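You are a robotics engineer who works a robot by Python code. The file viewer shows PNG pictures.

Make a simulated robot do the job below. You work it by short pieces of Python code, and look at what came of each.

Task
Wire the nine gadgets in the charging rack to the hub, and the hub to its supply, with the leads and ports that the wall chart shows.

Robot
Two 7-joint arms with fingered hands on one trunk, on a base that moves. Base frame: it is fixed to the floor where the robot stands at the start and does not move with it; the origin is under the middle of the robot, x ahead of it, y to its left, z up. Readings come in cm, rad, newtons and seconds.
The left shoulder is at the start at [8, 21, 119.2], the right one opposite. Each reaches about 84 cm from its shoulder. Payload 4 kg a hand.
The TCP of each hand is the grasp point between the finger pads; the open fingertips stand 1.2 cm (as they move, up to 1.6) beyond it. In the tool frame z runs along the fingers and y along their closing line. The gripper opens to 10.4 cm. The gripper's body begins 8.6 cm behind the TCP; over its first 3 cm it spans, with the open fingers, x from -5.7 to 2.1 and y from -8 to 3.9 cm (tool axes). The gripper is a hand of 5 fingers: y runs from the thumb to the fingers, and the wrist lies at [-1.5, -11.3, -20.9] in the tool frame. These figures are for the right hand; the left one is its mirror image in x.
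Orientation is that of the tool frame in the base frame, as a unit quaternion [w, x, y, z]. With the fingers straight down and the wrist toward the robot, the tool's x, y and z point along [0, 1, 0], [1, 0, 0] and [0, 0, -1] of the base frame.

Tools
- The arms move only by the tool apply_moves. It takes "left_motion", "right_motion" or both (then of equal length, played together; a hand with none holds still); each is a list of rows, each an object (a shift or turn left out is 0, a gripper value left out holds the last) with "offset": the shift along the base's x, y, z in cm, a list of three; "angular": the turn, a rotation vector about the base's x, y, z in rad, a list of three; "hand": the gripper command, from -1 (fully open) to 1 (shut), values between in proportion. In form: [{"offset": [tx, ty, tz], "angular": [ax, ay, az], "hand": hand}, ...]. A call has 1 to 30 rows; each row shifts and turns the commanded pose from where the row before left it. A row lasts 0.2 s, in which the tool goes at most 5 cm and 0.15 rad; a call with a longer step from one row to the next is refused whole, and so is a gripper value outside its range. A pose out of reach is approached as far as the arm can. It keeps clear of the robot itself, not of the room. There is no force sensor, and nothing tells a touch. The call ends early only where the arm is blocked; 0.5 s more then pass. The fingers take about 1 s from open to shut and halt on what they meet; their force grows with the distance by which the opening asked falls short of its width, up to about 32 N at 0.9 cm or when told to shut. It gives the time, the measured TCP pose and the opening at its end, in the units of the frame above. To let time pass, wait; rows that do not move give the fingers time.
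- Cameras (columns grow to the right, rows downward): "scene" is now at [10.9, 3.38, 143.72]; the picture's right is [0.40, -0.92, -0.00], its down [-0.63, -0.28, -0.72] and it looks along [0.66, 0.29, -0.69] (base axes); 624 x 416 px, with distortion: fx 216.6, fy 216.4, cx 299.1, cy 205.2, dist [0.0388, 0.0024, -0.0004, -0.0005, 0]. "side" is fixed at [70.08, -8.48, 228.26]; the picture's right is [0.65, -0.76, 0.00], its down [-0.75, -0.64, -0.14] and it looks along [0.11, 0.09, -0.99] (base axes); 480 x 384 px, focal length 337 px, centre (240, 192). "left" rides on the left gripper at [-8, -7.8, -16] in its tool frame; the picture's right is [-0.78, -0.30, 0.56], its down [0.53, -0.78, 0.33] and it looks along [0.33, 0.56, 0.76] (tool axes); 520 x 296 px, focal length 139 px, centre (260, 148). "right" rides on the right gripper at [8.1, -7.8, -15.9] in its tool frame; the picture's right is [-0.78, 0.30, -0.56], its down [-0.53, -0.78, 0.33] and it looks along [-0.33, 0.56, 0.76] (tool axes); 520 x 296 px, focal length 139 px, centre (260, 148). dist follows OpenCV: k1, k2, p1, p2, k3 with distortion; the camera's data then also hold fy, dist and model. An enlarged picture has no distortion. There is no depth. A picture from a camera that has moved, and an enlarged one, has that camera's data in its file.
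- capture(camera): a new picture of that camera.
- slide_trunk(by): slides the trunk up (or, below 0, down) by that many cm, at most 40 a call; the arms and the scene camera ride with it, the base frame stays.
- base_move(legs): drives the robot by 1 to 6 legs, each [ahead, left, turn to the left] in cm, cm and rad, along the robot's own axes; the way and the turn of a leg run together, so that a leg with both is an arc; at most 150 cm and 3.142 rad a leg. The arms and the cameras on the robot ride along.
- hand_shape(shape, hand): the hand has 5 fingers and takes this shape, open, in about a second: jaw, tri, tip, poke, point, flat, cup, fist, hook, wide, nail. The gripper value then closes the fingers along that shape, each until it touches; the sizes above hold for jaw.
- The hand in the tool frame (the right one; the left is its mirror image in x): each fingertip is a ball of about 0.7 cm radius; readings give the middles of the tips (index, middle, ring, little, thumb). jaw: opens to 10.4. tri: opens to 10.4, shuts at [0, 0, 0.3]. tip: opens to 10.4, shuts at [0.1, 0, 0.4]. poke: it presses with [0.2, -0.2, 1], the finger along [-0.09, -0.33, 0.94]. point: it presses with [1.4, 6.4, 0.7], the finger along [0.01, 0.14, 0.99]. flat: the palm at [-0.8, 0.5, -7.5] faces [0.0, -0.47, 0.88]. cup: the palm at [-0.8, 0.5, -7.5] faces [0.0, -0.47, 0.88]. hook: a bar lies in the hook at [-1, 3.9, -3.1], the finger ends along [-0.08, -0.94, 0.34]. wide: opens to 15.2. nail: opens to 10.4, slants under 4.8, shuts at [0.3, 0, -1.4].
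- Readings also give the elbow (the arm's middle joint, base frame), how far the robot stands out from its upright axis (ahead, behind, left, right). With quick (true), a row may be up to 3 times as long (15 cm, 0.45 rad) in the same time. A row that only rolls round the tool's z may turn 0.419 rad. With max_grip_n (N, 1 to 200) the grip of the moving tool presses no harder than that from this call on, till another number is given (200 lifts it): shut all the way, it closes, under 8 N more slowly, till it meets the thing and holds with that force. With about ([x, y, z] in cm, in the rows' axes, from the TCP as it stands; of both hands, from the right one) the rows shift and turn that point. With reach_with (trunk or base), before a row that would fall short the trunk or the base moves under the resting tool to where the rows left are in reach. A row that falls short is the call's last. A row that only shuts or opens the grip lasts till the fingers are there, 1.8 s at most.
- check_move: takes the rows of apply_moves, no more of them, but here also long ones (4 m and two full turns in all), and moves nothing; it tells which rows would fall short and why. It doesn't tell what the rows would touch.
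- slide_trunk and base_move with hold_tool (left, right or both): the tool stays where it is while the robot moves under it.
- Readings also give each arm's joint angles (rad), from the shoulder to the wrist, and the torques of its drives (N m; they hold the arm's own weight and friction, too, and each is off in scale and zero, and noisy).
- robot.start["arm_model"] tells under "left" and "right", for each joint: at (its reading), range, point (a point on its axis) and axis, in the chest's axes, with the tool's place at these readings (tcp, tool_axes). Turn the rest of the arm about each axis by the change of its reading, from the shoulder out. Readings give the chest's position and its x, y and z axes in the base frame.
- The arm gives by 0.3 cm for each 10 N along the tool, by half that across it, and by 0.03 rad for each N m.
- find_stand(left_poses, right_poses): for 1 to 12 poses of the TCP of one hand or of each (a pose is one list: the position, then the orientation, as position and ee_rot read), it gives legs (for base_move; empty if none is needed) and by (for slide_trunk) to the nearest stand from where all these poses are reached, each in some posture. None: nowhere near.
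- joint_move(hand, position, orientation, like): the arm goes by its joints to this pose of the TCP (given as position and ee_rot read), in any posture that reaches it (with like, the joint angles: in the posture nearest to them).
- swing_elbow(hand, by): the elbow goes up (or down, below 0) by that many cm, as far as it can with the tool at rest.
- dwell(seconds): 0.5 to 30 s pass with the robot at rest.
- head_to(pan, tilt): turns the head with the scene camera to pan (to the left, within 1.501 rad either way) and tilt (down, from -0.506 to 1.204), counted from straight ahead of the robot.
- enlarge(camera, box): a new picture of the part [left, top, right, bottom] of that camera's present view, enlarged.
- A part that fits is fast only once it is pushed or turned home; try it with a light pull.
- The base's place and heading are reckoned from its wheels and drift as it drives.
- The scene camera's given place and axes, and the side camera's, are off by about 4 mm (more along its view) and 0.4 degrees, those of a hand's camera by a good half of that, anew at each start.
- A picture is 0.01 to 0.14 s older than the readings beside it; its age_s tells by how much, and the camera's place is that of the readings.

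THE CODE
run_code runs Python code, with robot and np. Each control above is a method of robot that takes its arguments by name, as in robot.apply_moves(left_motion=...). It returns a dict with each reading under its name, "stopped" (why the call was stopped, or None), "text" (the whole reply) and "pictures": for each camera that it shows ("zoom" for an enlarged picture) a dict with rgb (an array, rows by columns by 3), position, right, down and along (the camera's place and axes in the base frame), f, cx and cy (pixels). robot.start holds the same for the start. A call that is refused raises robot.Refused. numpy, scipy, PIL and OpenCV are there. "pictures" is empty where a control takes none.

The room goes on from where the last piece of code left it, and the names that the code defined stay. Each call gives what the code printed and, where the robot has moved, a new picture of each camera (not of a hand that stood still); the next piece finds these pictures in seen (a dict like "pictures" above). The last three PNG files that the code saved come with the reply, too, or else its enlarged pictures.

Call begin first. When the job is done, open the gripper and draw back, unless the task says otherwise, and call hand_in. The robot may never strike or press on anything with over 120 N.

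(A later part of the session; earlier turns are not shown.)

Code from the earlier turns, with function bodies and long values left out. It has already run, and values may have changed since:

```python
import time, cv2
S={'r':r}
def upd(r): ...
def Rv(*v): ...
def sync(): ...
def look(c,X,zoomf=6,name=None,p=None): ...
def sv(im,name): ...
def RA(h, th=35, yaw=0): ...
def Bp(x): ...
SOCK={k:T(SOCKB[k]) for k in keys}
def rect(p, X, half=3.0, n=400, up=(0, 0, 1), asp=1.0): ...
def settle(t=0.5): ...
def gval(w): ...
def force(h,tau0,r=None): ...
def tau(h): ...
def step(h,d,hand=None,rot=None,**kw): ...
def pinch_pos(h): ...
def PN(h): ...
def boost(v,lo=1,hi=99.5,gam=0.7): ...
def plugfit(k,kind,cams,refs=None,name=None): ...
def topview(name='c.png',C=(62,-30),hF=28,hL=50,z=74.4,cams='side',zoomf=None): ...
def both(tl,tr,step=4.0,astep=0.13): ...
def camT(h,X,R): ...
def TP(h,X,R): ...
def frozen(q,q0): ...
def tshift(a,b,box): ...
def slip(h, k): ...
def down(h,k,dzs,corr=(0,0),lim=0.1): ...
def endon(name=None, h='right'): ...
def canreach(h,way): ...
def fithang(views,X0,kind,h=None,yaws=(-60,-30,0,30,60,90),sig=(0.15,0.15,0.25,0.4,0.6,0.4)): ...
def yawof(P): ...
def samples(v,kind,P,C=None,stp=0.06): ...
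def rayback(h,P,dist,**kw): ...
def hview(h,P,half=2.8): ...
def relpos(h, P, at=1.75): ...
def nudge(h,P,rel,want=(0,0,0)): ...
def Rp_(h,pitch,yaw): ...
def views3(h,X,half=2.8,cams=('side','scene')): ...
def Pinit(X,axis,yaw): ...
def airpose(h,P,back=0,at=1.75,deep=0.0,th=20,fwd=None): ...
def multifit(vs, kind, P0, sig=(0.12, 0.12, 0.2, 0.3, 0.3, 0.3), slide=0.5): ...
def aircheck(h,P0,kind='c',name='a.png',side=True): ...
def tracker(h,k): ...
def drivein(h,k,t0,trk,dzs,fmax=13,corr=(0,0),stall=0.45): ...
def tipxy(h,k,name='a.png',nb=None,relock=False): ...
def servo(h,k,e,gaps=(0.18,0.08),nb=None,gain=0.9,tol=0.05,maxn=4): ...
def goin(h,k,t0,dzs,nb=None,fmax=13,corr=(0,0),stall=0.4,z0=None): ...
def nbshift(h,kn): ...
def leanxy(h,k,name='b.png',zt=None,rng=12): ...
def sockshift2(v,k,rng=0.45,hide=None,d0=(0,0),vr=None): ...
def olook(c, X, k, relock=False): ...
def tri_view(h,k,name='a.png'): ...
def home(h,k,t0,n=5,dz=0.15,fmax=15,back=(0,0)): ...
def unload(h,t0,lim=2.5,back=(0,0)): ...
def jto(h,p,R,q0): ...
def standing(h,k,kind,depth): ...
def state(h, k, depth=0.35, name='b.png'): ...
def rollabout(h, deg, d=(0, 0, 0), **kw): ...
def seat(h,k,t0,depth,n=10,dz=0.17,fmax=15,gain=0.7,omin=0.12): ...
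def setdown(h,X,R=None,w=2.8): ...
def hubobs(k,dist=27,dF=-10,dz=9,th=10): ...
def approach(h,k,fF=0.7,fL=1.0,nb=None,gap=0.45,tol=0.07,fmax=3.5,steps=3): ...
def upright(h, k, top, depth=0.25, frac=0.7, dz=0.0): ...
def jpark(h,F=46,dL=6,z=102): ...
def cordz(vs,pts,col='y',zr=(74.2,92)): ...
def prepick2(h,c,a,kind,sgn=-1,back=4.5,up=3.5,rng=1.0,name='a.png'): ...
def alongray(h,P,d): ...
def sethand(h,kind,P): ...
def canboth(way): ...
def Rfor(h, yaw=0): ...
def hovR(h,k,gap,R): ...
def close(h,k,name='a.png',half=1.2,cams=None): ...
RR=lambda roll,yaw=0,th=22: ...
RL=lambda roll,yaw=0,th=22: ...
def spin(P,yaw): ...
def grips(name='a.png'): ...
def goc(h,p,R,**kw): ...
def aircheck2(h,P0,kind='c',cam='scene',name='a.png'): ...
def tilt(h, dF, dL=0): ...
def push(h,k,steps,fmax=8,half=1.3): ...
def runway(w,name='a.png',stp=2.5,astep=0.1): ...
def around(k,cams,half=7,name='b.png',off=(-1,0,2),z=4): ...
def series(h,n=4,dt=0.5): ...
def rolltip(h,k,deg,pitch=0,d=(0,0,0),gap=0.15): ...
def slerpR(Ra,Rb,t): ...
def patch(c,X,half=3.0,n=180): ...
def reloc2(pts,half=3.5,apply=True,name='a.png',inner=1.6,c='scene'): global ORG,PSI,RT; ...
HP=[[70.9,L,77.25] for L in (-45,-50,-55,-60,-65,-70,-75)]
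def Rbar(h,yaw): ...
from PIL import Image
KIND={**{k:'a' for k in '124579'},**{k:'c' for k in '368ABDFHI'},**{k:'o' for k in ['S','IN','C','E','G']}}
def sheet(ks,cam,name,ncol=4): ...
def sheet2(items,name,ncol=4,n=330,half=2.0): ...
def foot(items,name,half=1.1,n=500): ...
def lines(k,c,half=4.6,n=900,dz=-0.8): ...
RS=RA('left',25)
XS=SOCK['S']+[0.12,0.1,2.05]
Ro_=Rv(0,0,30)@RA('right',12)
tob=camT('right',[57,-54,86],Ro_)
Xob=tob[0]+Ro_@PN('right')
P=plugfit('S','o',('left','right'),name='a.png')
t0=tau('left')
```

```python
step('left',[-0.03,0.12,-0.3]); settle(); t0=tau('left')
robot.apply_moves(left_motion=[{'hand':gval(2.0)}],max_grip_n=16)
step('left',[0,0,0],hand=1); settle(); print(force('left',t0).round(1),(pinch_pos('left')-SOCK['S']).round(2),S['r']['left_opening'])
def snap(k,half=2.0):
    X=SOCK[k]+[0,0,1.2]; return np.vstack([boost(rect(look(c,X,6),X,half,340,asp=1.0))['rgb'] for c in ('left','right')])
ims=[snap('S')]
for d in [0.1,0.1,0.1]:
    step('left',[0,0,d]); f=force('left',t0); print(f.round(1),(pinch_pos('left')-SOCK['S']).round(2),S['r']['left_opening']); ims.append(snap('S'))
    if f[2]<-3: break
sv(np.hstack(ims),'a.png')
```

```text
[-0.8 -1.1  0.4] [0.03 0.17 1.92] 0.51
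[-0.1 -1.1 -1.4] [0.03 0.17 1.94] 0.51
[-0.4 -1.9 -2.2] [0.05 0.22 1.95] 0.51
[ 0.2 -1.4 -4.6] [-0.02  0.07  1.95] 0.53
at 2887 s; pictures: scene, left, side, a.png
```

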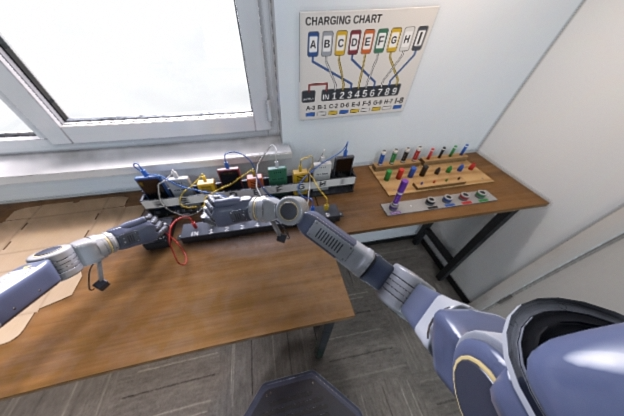

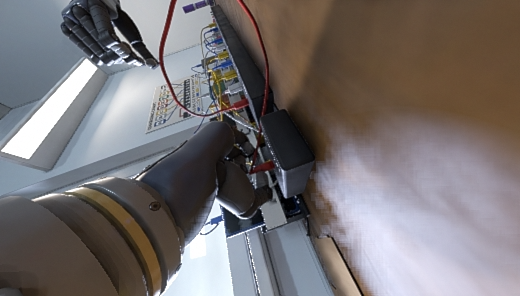

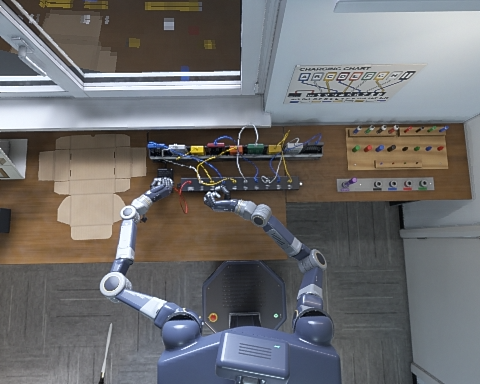

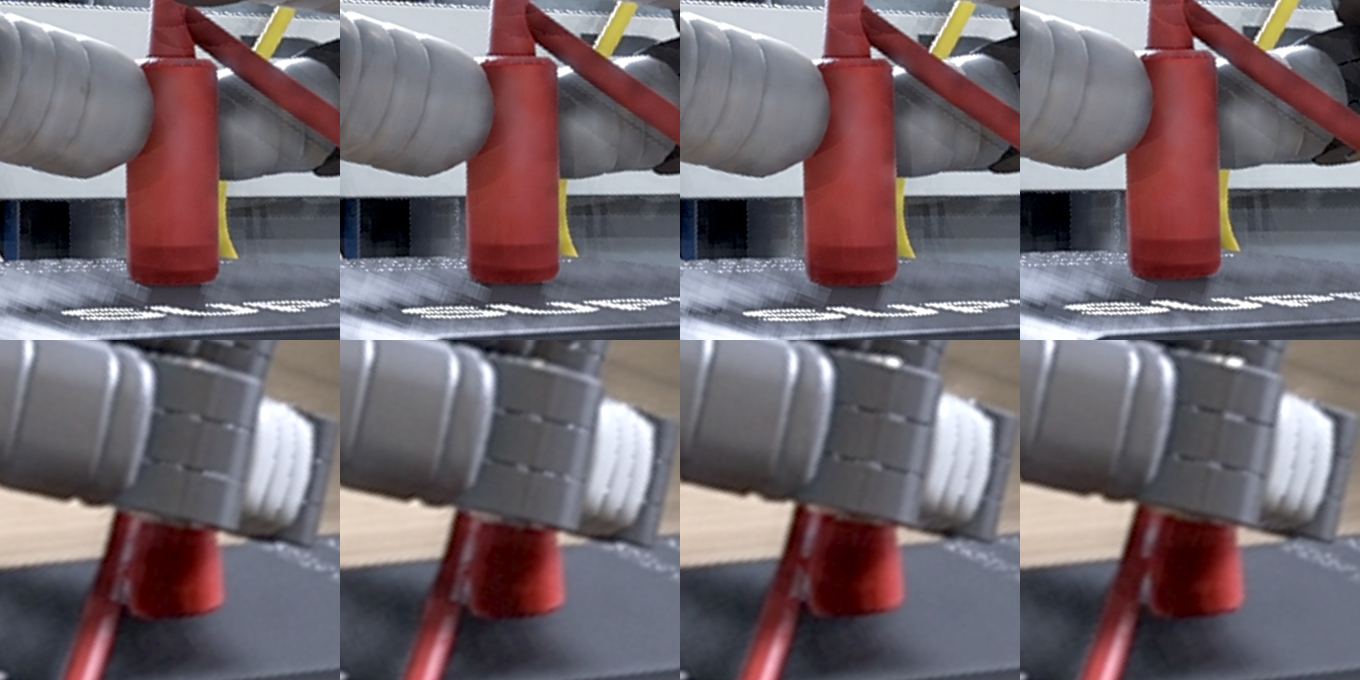

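```python
ims=[]
for d in [[0.05,-0.03,-0.3],[0.08,-0.04,-0.25],[0.03,0,-0.25],[0,0,-0.2]]:
    step('left',d); f=force('left',t0); print(f.round(1),(pinch_pos('left')-SOCK['S']).round(2),S['r']['left_opening']); ims.append(snap('S'))
    if f[2]>10: break
sv(np.hstack(ims),'a.png')
```

```text
[ 0.4 -1.  -0.5] [0.02 0.01 1.94] 0.54
[-0.7 -0.5  3.8] [0.2  0.08 1.94] 0.59
[-2.1 -1.   6.9] [0.15 0.02 1.8 ] 0.58
[-2.8 -0.6 10.5] [0.26 0.04 1.81] 0.61
at 2889 s; pictures: scene, left, side, a.png
```

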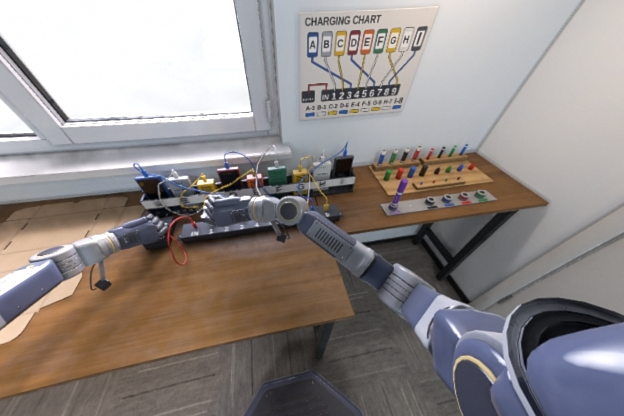

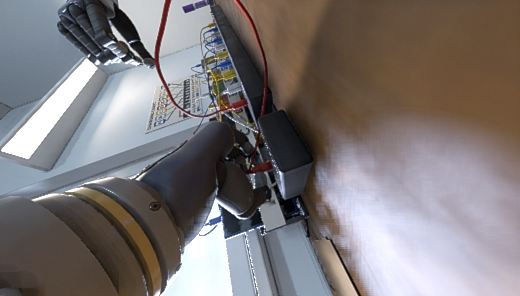

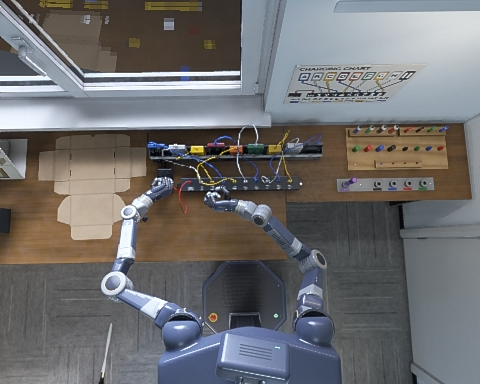

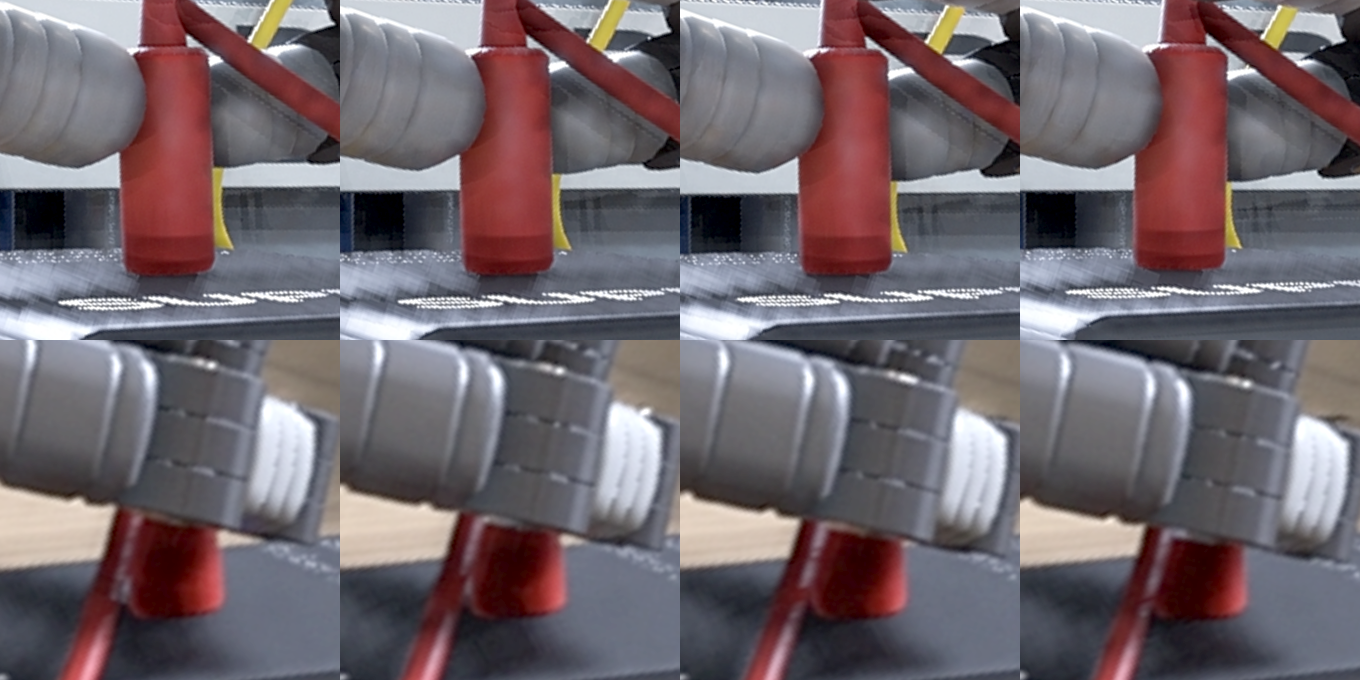

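```python
for i in range(6):
    f=force('left',t0); print(f.round(1),(pinch_pos('left')-SOCK['S']).round(2))
    if f[2]<3: break
    step('left',[-0.015,0,0.2])
step('left',[0,0,0],hand=gval(2.1)); settle(); print(force('left',t0).round(1),(pinch_pos('left')-SOCK['S']).round(2),S['r']['left_opening'])
step('left',[0.15,-0.1,0.8],n=2); print(force('left',t0).round(1))
step('left',[0,0,3.2],n=4); settle()
around('S',('left','right','side'),half=5,name='b.png',off=(0,0,3),z=5)
P=plugfit('S','o',('left','right'),name='a.png'); print('top lean F,L deg',np.degrees(-P[1][:2,2]).round(1))
```

```text
[-2.8 -0.6 10.5] [0.26 0.04 1.81]
[-1.5 -0.   7.2] [0.24 0.05 1.83]
[-0.9 -0.4  5. ] [0.32 0.02 1.7 ]
[-0.7 -1.5  1.7] [0.32 0.04 1.75]
[-1.4  0.1  0.5] [0.26 0.06 1.92] 2.17
[-0.3 -0.3 -0.4]
shoulder - socket [ 0.066 -0.029 -0.029] [(175, 0.85), (172, 0.83)]
top lean F,L deg [ 3.  -0.5]
at 2895 s; pictures: scene, left, side, b.png, a.png
```

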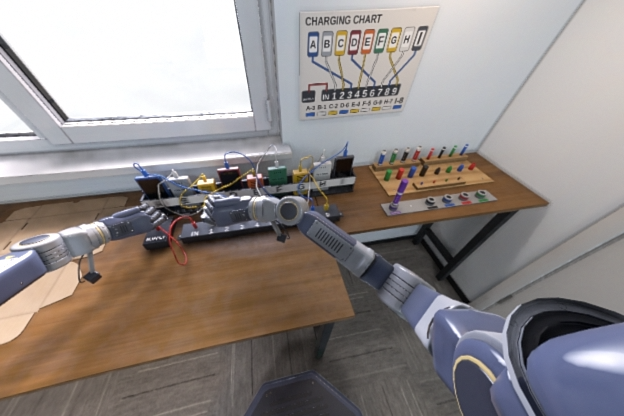

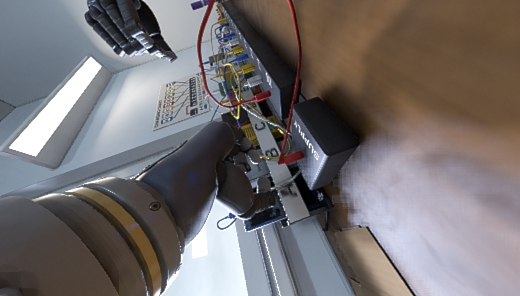

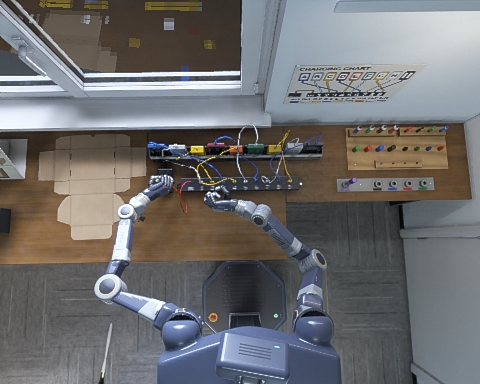

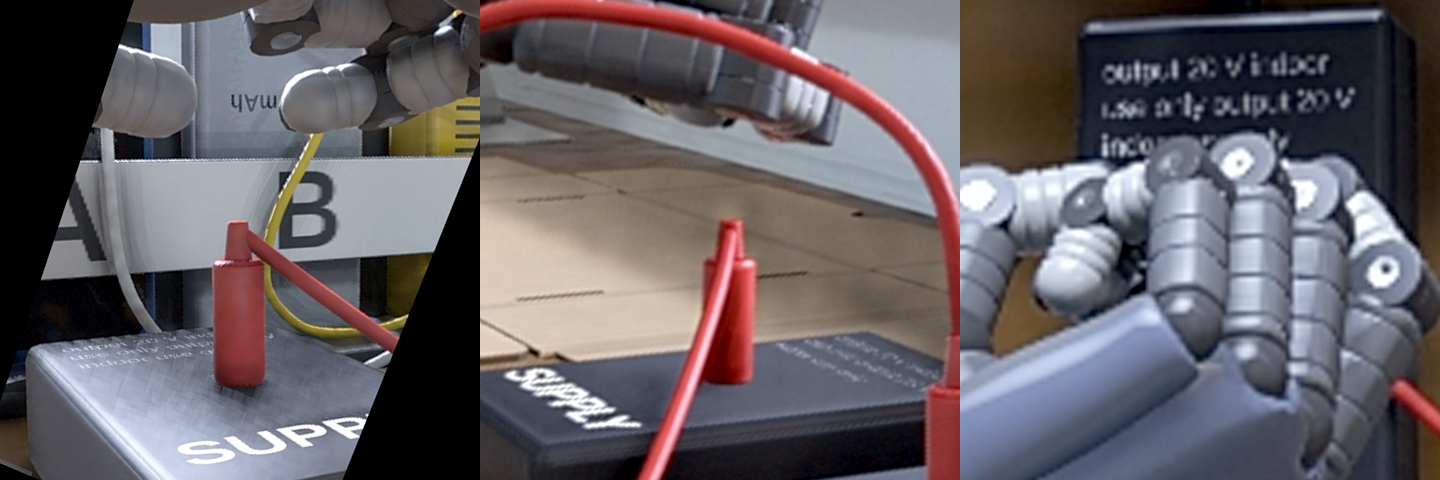

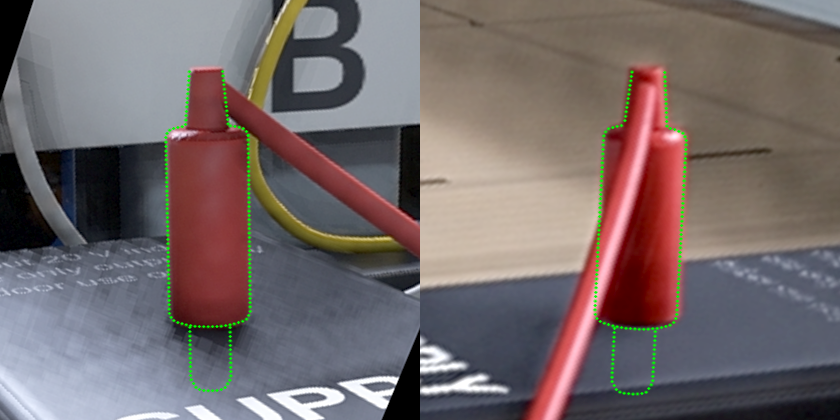

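```python
step('left',[-0.08,0.02,-3.2],n=4); step('left',[-0.1,0.05,-0.8],n=2); settle(); t0=tau('left'); print((pinch_pos('left')-SOCK['S']).round(2))
step('left',[0,0,0],hand=1); settle(); print(force('left',t0).round(1),(pinch_pos('left')-SOCK['S']).round(2),S['r']['left_opening'])
ims=[snap('S')]
for d in [[-0.06,0,-0.15],[-0.06,0,-0.15],[-0.04,0,-0.15]]:
    step('left',d); f=force('left',t0); print(f.round(1),(pinch_pos('left')-SOCK['S']).round(2),S['r']['left_opening']); ims.append(snap('S'))
    if f[2]>7: break
sv(np.hstack(ims),'a.png')
```

```text
[ 0.16 -0.26  1.94]
[-0.  -0.3 -0.9] [ 0.14 -0.07  1.88] 0.56
[ 0.2 -0.4  2.3] [ 0.13 -0.12  1.84] 0.56
[ 0.8 -0.6  5.1] [ 0.1  -0.11  1.83] 0.55
[-0.  -0.2  6.9] [ 0.12 -0.11  1.8 ] 0.55
at 2901 s; pictures: scene, left, side, a.png
```

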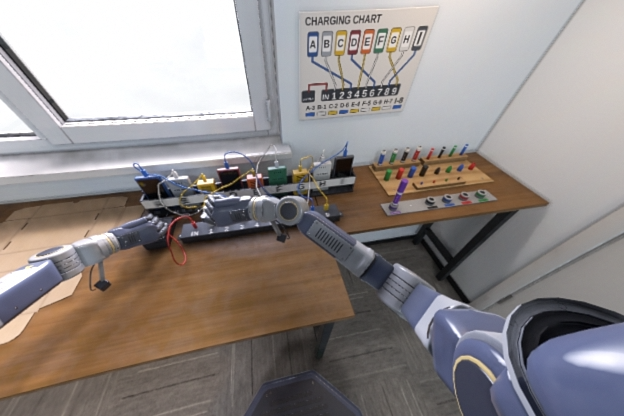

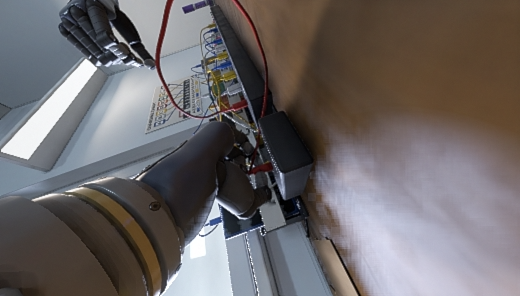

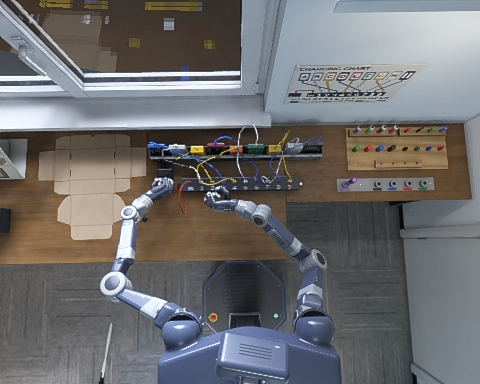

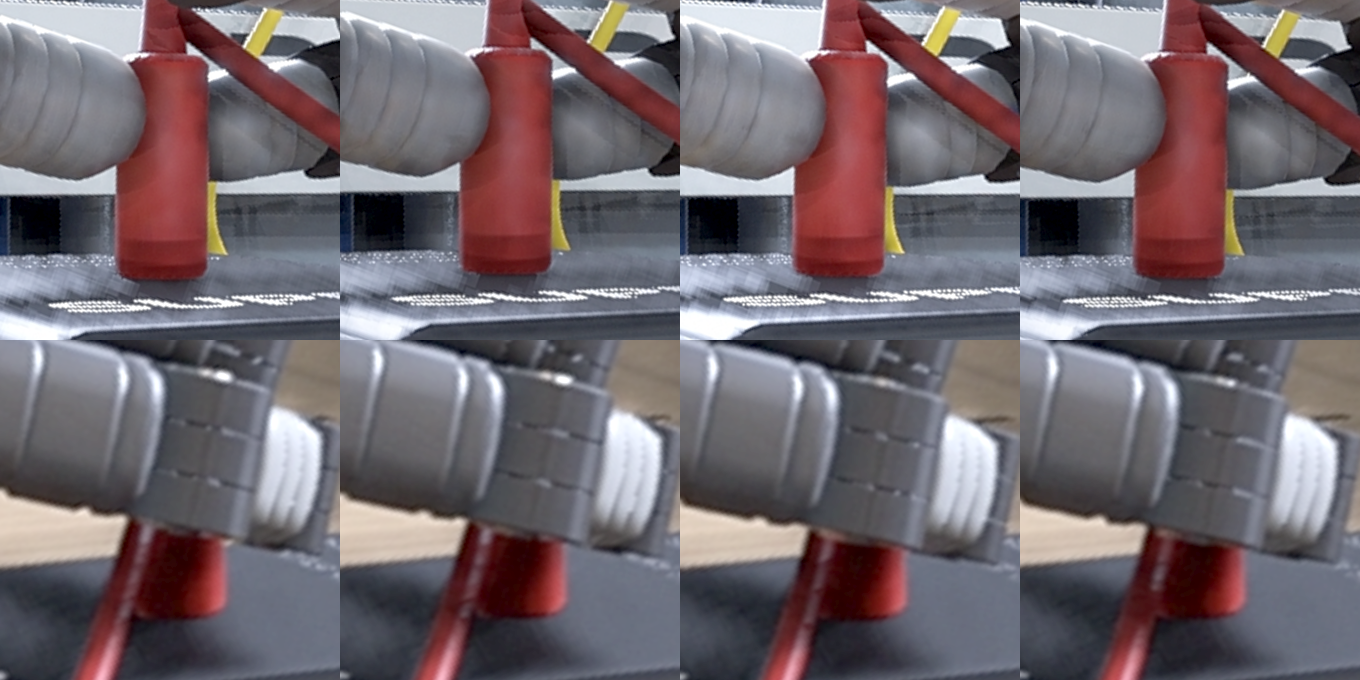

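```python
step('left',[0,0.08,0]); print(force('left',t0).round(1),(pinch_pos('left')-SOCK['S']).round(2))
for i in range(4):
    step('left',[0,0,0.15]); f=force('left',t0); print(f.round(1),(pinch_pos('left')-SOCK['S']).round(2))
    if f[2]<3: break
step('left',[0,0,0],hand=gval(2.1)); settle(); print(force('left',t0).round(1),(pinch_pos('left')-SOCK['S']).round(2),S['r']['left_opening'])
step('left',[0.2,-0.05,0.8],n=2); step('left',[0,0,3.2],n=4); settle()
P=plugfit('S','o',('left','right'),name='a.png'); print('top lean F,L deg',np.degrees(-P[1][:2,2]).round(1))
P=plugfit('IN','o',('left','right'),name='b.png'); print('top lean F,L deg',np.degrees(-P[1][:2,2]).round(1))
```

```text
[-0.3 -1.   7.8] [ 0.12 -0.1   1.78]
[ 1.  -1.5  6.2] [ 0.09 -0.09  1.8 ]
[-0.3 -1.4  4.2] [ 0.12 -0.09  1.82]
[ 0.7 -2.2  1.9] [ 0.12 -0.08  1.86]
[ 0.7 -0.1  0.2] [ 0.27 -0.08  1.84] 2.2
shoulder - socket [ 0.134  0.019 -0.025] [(173, 0.85), (172, 0.82)]
top lean F,L deg [-0.4  1.4]
shoulder - socket [ 0.103  0.004 -0.02 ] [(172, 0.8), (171, 0.81)]
top lean F,L deg [0.1 1.8]
at 2907 s; pictures: scene, left, side, a.png, b.png
```

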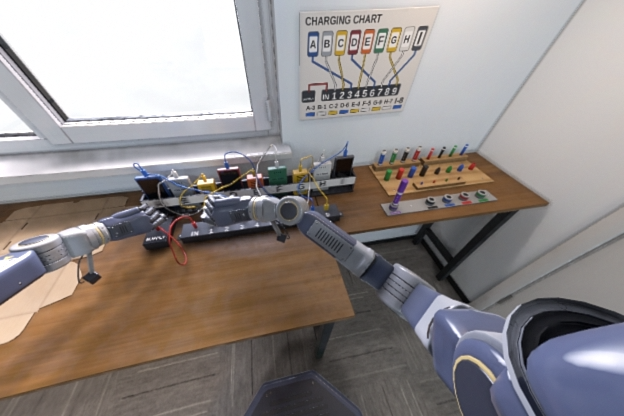

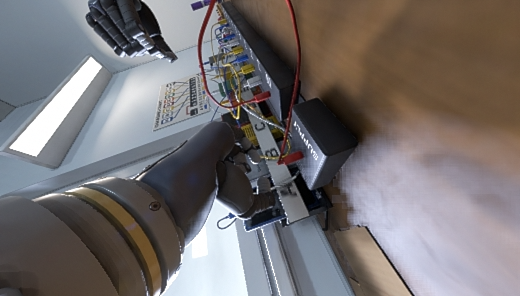

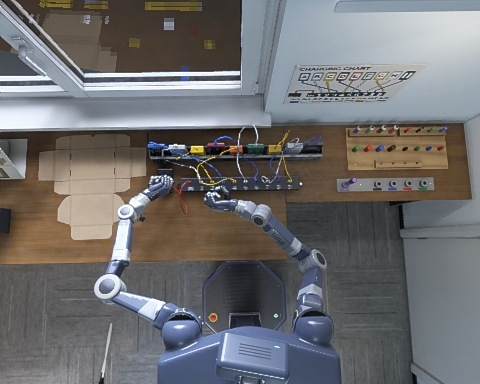

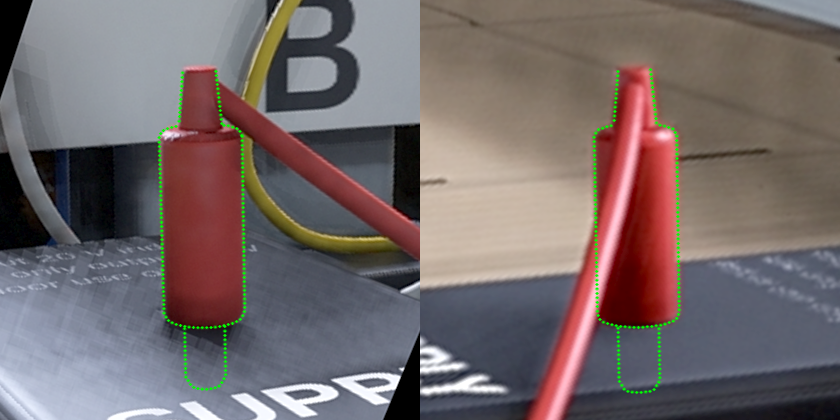

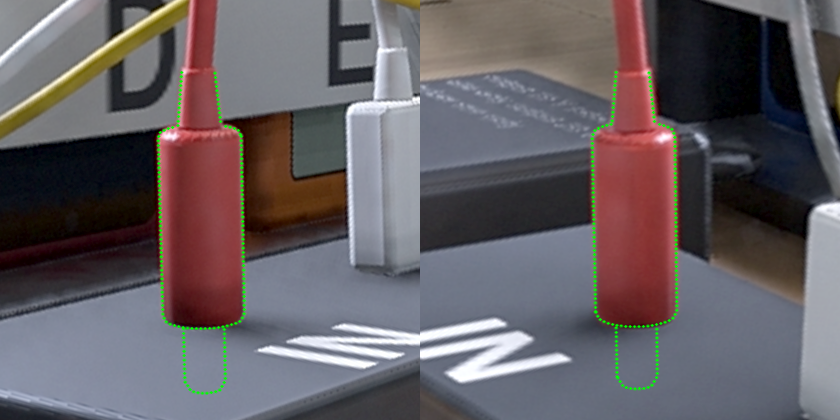

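```python
both(TP('left',XS+[-7,0,13],RS),TP('right',Xob+[-4,-10,8],Ro_),step=3)
both(TP('left',[54,-30,106],RL(0,-10)),TP('right',[56,-76,106],RR(0,10)),step=3)
r=upd(robot.apply_moves(left_motion=[{'hand':-1}],right_motion=[{'hand':-1}],max_grip_n=200))
upd(robot.dwell(seconds=25)); sync()
print(S['r']['left_opening'],S['r']['right_opening'])
reloc2(HP,half=3.0,inner=0.9)
for k in ['IN','1','2','3','4','5','6','7','8','9','S']:
    try:
        P=plugfit(k,KIND[k],('left','right','scene')); print('   ',k,'lean',np.degrees(-P[1][:2,2]).round(1))
    except Exception as e: print(k,repr(e))
sheet2([(k,'left') for k in ['S','IN','1','2','3','4','5','6','7','8','9']]+[('4','right')],'a.png',n=300)
sheet2([(k,'left') for k in 'ABCDEFG']+[(k,'right') for k in 'HI']+[(k,'scene') for k in 'AEF'],'b.png',n=300)
z=robot.enlarge(camera='side',box=[140,110,330,220])['pictures']['zoom']['rgb']; Image.fromarray(z).save('c.png')
```

```text
left p [ 68.846 -17.995  92.01 ] err [-0.078  0.115  0.141] rot err deg [-0.309  0.092 -0.135] open 2.2 q [ 1.36   1.602 -1.929  1.436 -0.014  0.611  0.145]
right p [ 64.175 -48.783  98.74 ] err [ 0.148 -0.156  0.123] rot err deg [-0.091 -0.239 -0.241] open 2.14 q [ 0.548  0.721 -0.99   1.787  1.323 -0.827 -1.979]
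left p [ 55.26  -30.293 105.92 ] err [-0.145 -0.045  0.259] rot err deg [ 0.053 -0.043 -0.241] open 2.2 q [ 1.517  1.052 -1.004  2.077 -1.248  1.138  1.34 ]
right p [ 57.509 -75.882 105.65 ] err [ 0.104 -0.13  -0.011] rot err deg [ 0.012 -0.162 -0.001] open 2.14 q [ 1.213  0.829 -0.703  2.075  1.613 -1.377 -1.698]
9.77 9.96
[ 70.9 -45.   77.2] 0.96 [0. 0.]
[ 70.9 -50.   77.2] 0.95 [0. 0.]
[ 70.9 -55.   77.2] 0.94 [0. 0.]
[ 70.9 -60.   77.2] 0.97 [0. 0.]
[ 70.9 -65.   77.2] 0.96 [0. 0.]
[ 70.9 -70.   77.2] 0.99 [0. 0.]
[ 70.9 -75.   77.2] 0.99 [0. 0.]
n 7 deg 0.0 shift [0. 0.] res [0. 0. 0. 0. 0. 0. 0.]
shoulder - socket [ 0.134  0.041 -0.067] [(148, 0.85), (166, 0.8), (137, 0.91)]
    IN lean [0.6 1.3]
shoulder - socket [ 0.143  0.049 -0.045] [(197, 0.56), (197, 0.72), (178, 0.93)]
    1 lean [ 1.8 -0.7]
shoulder - socket [ 0.164 -0.013  0.011] [(196, 0.68), (198, 0.75), (176, 0.95)]
    2 lean [0.5 0.5]
shoulder - socket [ 0.092 -0.043 -0.064] [(157, 0.8), (157, 0.84), (137, 0.96)]
    3 lean [-0.   0.4]
shoulder - socket [ 0.104 -0.019 -0.039] [(196, 0.62), (195, 0.74), (174, 0.95)]
    4 lean [ 0.6 -0.3]
shoulder - socket [ 0.079 -0.085 -0.013] [(195, 0.54), (196, 0.71), (172, 0.81)]
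    5 lean [0.3 0.9]
shoulder - socket [ 0.098 -0.076 -0.093] [(156, 0.76), (154, 0.84), (135, 0.95)]
    6 lean [-0.1  0.4]
shoulder - socket [ 0.082 -0.08  -0.021] [(199, 0.57), (197, 0.71), (177, 0.66)]
    7 lean [1.9 0.1]
shoulder - socket [ 0.072 -0.089 -0.013] [(158, 0.74), (153, 0.93), (138, 0.98)]
    8 lean [0.8 1.9]
shoulder - socket [ 0.117 -0.084 -0.001] [(197, 0.61), (189, 0.79), (172, 0.9)]
    9 lean [-1.6 -0.1]
shoulder - socket [ 0.187  0.096 -0.118] [(145, 0.88), (166, 0.83), (139, 0.86)]
    S lean [-0.6  0.1]
at 3005 s; pictures: scene, right, left, side, a.png, b.png, c.png
```

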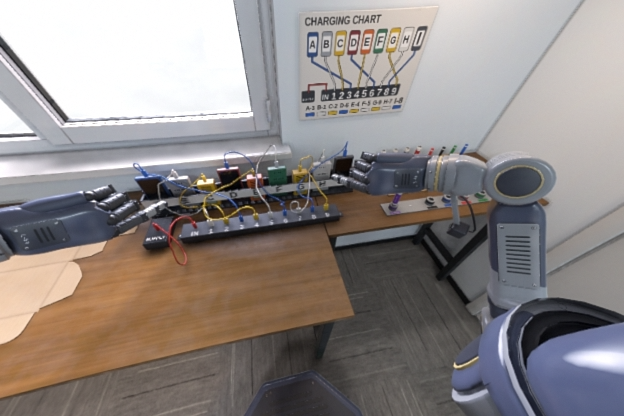

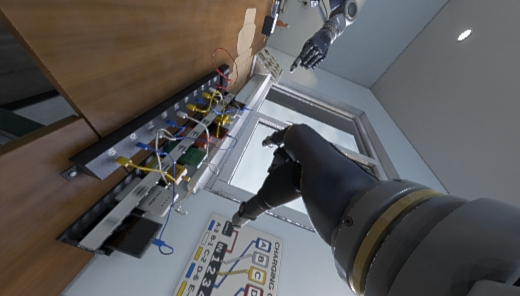

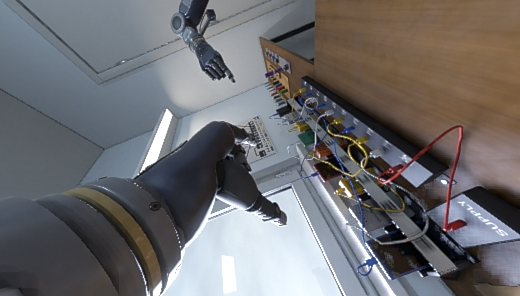

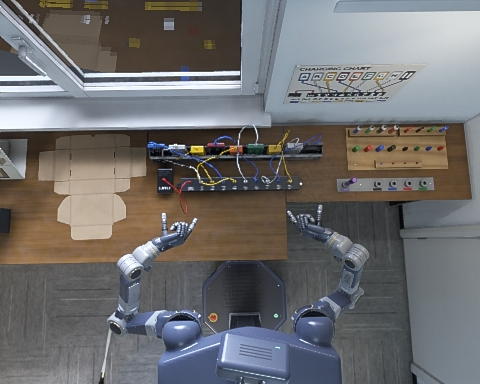

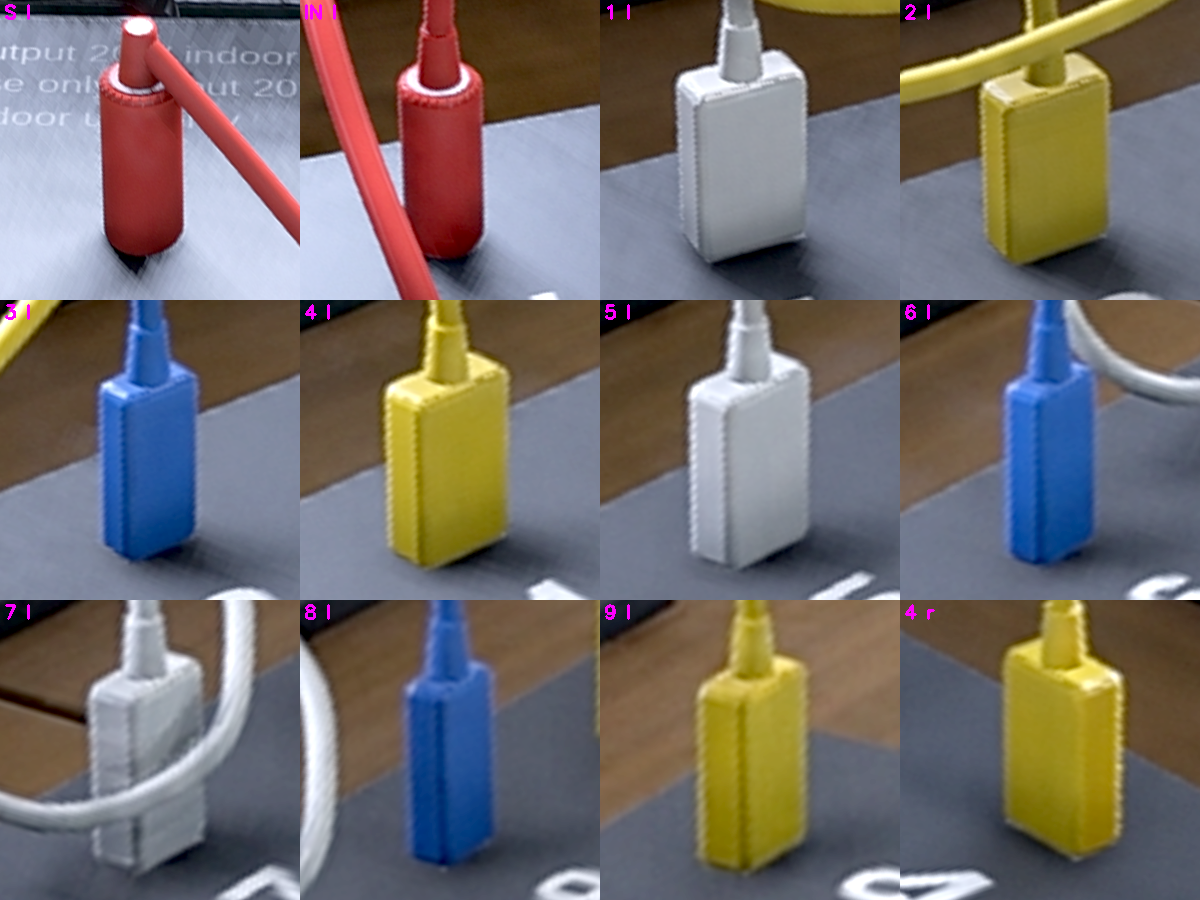

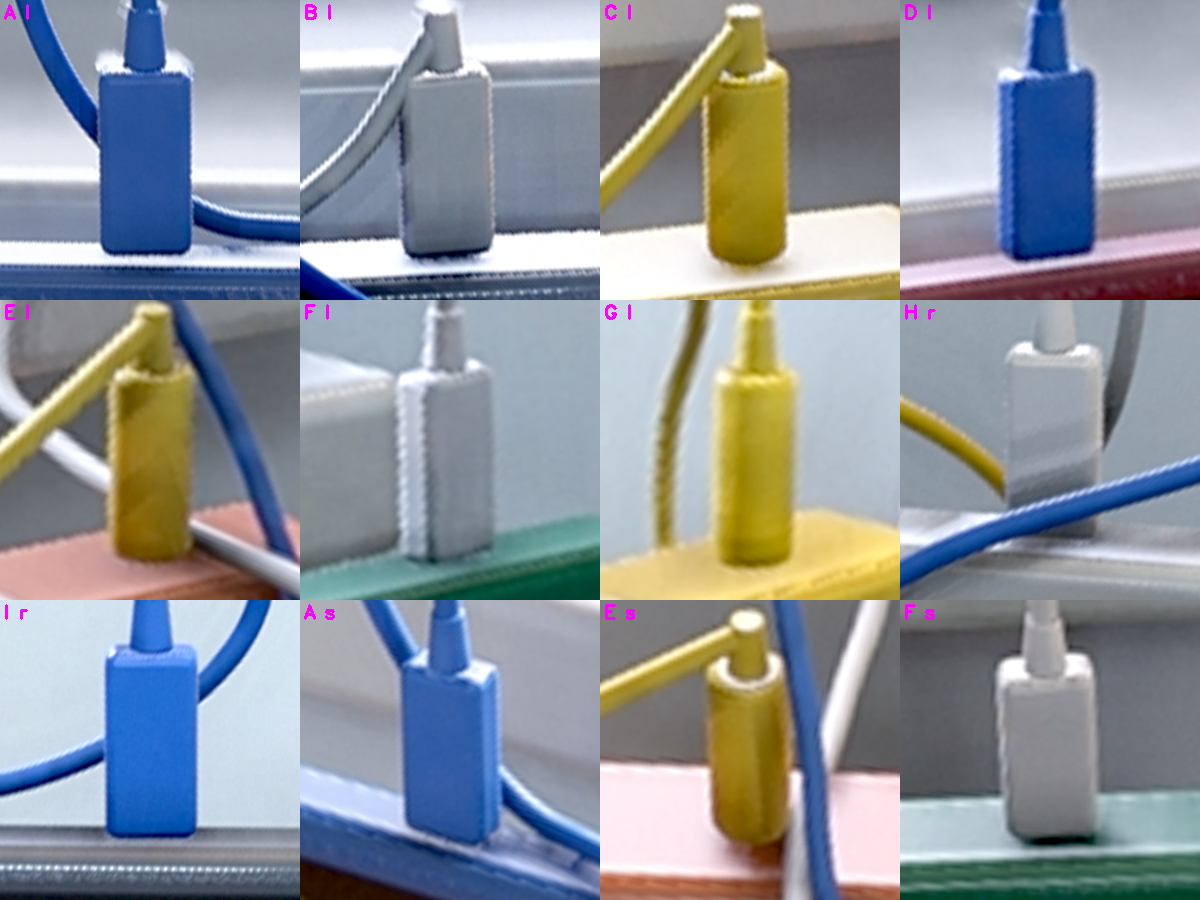

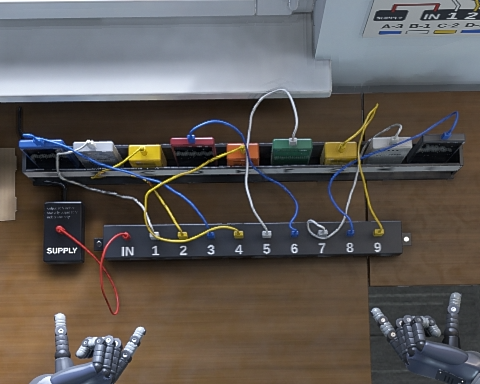

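```python
a=robot.start['pictures']['side']['rgb']; b=robot.capture(camera='side')['pictures']['side']['rgb']
im=np.hstack([a,b]); sv(cv2.resize(im,None,fx=1.7,fy=1.7,interpolation=cv2.INTER_CUBIC),'a.png')
```

```text
at 3007 s; pictures: a.png
```

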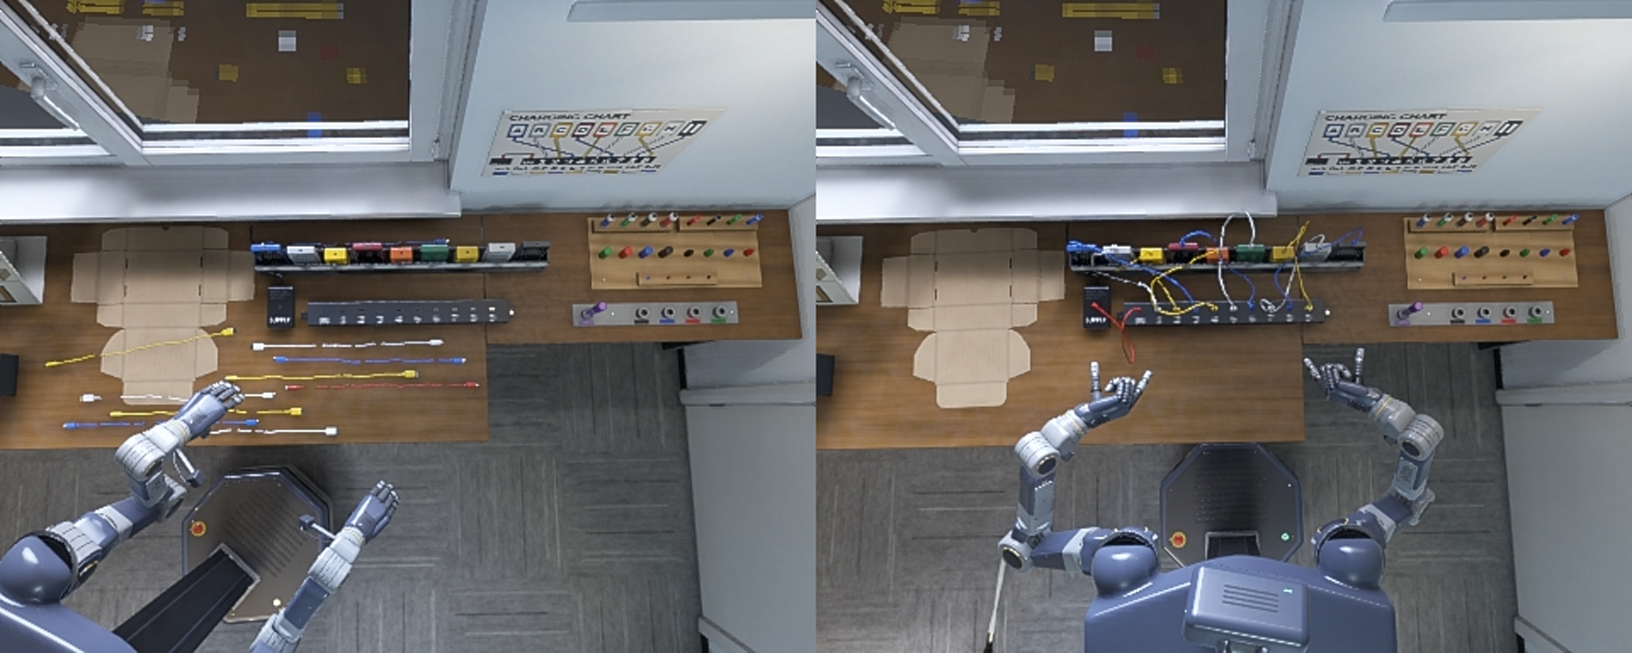

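Request:
hand_in()

```text
Handed in.
```

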